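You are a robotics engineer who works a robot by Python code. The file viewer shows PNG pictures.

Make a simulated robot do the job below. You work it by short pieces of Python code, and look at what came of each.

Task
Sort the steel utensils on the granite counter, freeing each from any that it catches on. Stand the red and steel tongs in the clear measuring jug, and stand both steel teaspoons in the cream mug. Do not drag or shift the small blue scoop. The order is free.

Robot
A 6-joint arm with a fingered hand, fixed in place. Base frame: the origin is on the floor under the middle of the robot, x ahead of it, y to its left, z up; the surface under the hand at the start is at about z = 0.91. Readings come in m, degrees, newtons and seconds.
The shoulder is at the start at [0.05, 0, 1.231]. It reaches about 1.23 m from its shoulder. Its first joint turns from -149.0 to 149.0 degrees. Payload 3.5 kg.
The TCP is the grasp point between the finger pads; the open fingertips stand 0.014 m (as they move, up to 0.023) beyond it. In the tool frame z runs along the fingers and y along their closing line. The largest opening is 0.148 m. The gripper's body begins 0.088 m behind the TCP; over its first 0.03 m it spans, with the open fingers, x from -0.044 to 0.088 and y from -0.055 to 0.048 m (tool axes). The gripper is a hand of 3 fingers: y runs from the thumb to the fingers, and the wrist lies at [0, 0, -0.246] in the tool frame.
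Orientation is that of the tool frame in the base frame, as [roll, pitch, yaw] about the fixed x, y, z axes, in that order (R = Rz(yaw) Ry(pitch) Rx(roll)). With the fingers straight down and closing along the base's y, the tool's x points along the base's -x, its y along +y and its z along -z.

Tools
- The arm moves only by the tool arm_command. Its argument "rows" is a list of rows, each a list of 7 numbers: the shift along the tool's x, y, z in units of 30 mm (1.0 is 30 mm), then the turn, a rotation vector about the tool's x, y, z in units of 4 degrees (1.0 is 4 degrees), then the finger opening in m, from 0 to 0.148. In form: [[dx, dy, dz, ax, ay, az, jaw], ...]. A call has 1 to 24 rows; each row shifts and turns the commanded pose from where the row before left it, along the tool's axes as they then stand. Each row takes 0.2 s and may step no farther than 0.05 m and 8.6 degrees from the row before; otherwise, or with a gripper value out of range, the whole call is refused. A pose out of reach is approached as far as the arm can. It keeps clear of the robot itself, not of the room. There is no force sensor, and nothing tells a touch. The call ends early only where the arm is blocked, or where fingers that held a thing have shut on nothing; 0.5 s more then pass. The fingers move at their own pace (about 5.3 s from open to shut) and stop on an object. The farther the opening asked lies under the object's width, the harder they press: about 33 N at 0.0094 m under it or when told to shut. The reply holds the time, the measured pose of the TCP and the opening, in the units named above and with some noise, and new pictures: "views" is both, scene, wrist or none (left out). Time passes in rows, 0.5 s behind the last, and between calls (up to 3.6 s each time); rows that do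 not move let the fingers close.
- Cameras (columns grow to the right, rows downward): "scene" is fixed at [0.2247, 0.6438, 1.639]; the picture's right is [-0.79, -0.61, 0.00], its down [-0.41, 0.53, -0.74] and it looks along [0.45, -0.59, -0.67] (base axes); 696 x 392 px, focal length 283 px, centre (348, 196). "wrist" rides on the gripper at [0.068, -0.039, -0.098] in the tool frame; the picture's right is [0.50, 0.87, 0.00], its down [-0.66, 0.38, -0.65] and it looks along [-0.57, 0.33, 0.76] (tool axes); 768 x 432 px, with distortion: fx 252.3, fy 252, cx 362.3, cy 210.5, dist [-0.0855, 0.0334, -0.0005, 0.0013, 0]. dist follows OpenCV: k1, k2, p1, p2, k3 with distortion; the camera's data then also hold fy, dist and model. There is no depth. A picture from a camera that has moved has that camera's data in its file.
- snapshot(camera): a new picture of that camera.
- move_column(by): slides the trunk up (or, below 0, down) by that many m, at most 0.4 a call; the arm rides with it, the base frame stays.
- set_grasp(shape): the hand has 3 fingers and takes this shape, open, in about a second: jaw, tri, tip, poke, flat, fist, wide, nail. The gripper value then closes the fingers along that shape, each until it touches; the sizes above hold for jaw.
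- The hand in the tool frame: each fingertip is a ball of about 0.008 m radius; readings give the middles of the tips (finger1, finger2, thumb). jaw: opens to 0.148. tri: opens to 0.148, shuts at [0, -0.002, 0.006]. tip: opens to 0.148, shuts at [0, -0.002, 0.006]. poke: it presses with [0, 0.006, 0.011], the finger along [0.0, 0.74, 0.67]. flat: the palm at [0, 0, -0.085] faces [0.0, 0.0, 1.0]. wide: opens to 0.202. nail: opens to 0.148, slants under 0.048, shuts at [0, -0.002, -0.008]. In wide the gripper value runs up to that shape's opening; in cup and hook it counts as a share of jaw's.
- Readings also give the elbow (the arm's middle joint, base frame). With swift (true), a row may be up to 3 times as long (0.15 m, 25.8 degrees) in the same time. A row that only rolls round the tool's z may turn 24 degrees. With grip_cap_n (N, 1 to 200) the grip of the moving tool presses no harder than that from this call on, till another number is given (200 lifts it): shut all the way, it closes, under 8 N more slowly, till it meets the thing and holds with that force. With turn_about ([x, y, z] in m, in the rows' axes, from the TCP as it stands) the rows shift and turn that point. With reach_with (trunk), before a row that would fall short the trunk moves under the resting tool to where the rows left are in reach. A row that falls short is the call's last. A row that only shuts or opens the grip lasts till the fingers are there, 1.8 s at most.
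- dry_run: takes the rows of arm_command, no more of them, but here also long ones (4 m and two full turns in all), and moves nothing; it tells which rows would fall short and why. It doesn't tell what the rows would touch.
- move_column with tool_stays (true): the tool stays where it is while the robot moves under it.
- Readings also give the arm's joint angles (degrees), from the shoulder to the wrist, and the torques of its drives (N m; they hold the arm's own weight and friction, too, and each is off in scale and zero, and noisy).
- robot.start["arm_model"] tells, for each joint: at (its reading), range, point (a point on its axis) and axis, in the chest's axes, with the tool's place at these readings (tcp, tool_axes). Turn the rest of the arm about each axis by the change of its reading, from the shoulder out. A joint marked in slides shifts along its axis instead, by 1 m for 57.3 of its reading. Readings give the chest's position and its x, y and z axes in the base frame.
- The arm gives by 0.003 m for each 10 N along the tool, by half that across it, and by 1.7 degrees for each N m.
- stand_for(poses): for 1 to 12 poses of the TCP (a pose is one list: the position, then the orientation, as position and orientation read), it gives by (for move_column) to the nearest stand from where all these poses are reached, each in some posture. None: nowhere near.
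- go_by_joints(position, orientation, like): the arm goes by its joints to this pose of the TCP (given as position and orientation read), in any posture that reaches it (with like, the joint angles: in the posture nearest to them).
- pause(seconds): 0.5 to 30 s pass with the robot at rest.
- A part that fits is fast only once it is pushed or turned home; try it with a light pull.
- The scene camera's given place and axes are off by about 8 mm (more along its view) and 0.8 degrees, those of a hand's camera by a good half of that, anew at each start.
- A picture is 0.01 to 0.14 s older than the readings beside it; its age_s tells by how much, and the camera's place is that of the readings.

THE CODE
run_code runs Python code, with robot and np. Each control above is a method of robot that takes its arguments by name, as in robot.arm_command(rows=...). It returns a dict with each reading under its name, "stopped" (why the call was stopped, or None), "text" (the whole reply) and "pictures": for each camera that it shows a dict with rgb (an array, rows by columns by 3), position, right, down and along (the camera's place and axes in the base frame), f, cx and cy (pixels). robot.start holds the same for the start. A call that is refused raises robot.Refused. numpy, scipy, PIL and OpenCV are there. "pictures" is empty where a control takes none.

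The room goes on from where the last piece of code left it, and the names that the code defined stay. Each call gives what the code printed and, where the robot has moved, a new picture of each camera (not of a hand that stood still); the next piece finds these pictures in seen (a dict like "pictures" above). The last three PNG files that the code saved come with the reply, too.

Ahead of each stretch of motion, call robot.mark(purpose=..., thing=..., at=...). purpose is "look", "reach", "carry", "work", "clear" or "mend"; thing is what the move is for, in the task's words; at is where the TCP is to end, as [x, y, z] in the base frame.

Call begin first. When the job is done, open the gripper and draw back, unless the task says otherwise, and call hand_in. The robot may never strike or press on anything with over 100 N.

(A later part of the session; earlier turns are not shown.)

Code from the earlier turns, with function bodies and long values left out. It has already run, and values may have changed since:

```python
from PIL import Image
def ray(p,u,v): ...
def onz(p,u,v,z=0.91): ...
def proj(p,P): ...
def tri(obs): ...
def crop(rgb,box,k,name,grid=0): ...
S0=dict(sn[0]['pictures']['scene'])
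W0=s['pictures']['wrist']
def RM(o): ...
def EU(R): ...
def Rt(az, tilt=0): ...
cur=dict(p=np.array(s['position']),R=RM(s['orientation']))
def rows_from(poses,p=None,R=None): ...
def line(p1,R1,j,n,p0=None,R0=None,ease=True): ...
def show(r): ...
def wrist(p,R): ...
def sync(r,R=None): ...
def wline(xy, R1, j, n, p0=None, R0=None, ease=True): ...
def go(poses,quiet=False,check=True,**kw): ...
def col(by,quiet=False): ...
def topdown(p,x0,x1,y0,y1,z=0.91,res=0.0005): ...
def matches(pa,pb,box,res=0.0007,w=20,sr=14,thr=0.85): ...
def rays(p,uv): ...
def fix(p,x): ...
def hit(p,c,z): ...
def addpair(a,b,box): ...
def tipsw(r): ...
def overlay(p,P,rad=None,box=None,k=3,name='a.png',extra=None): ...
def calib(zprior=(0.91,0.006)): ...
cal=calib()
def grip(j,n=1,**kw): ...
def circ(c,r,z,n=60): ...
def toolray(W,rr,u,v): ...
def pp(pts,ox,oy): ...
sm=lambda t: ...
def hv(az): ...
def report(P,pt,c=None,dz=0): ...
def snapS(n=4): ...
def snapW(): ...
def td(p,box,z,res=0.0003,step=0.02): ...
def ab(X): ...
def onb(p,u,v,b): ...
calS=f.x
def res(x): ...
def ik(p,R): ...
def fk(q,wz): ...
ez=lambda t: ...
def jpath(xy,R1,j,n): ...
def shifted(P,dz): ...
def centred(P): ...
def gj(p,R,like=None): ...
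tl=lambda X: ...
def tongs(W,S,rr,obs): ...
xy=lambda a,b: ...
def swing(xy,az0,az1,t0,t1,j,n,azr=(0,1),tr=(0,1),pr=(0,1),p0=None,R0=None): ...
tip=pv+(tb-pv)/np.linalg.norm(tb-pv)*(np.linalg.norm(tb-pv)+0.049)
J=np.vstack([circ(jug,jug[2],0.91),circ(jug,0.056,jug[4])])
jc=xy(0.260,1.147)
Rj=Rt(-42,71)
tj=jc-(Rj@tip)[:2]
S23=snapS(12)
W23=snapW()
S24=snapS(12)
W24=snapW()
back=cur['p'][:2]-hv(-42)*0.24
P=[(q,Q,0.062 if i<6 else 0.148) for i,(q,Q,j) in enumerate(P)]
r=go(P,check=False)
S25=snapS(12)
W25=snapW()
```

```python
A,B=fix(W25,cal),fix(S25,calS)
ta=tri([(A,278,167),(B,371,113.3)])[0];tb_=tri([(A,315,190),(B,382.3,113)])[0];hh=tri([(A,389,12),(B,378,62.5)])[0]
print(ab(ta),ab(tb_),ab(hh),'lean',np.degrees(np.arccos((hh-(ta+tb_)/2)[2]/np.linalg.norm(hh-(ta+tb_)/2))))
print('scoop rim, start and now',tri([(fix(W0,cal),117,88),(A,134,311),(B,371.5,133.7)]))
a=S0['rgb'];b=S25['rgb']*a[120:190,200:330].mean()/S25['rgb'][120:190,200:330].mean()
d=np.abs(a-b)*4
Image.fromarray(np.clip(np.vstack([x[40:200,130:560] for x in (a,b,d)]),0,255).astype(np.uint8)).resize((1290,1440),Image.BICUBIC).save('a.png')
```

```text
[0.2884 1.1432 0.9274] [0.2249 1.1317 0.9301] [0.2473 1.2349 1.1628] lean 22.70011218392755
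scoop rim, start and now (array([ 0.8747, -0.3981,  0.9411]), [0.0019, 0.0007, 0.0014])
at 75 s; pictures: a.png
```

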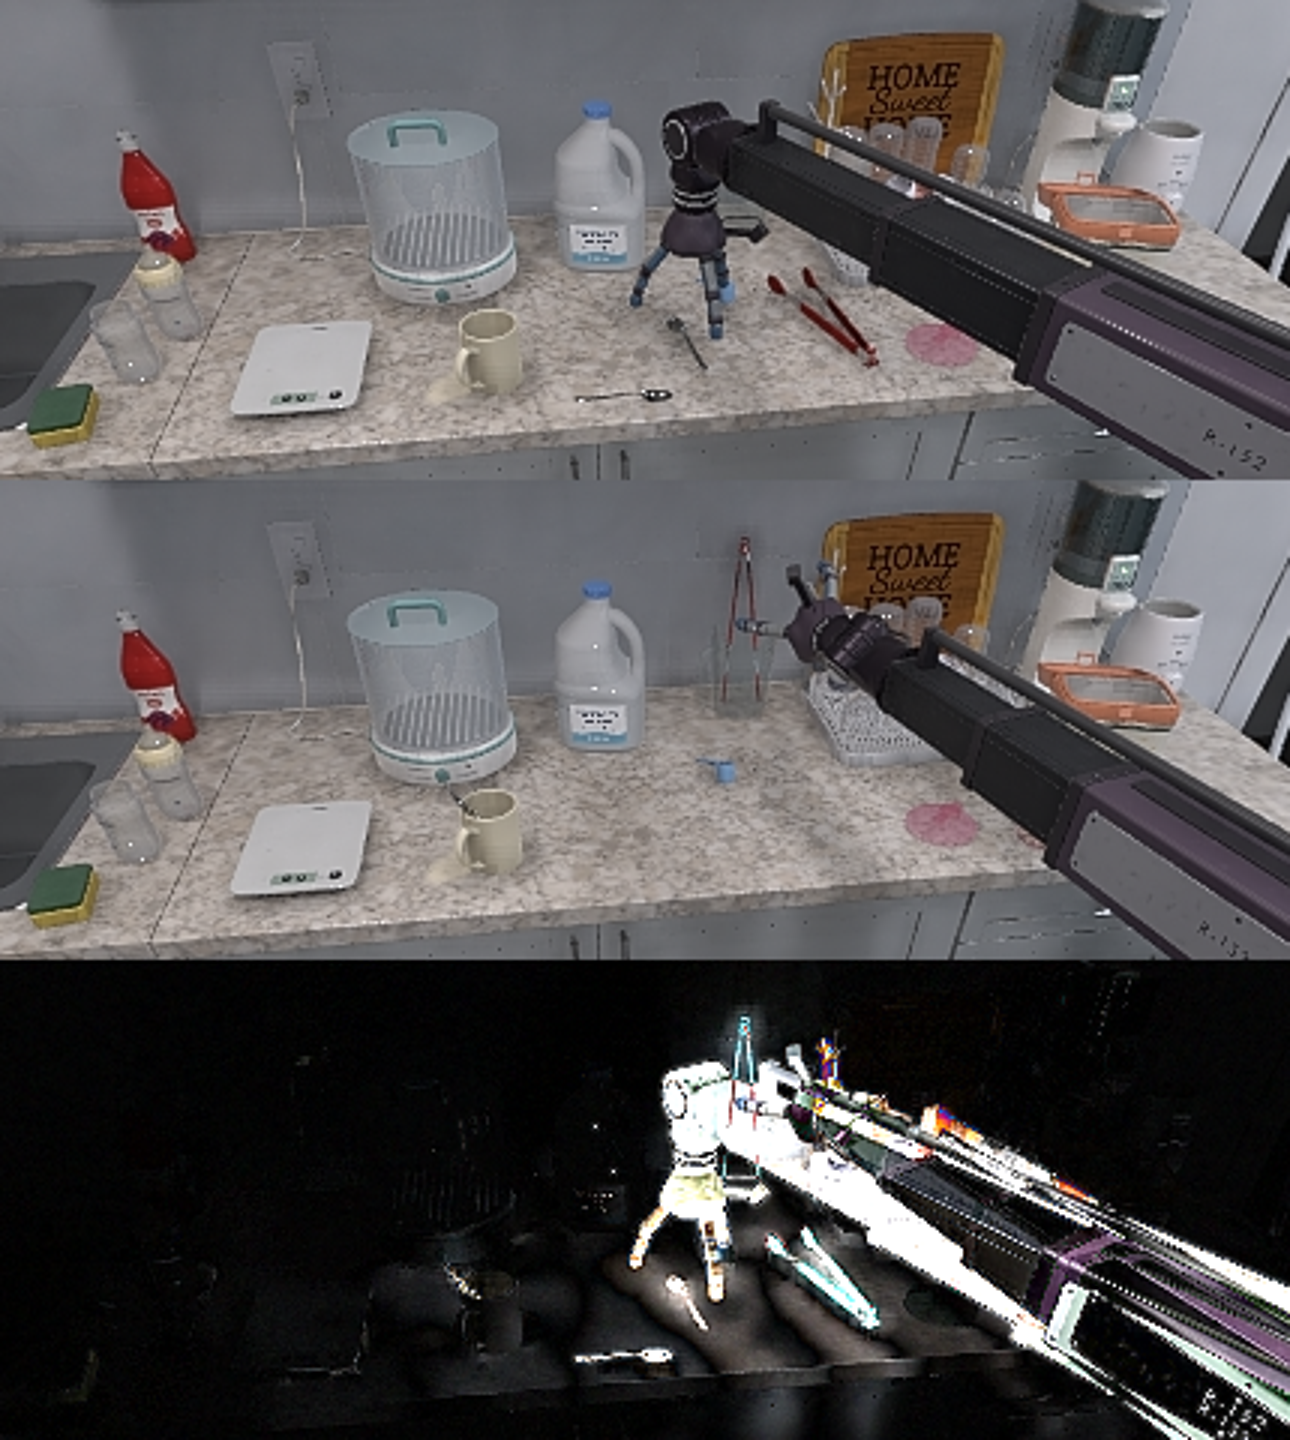

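Request:
hand_in()

```text
Handed in.
```

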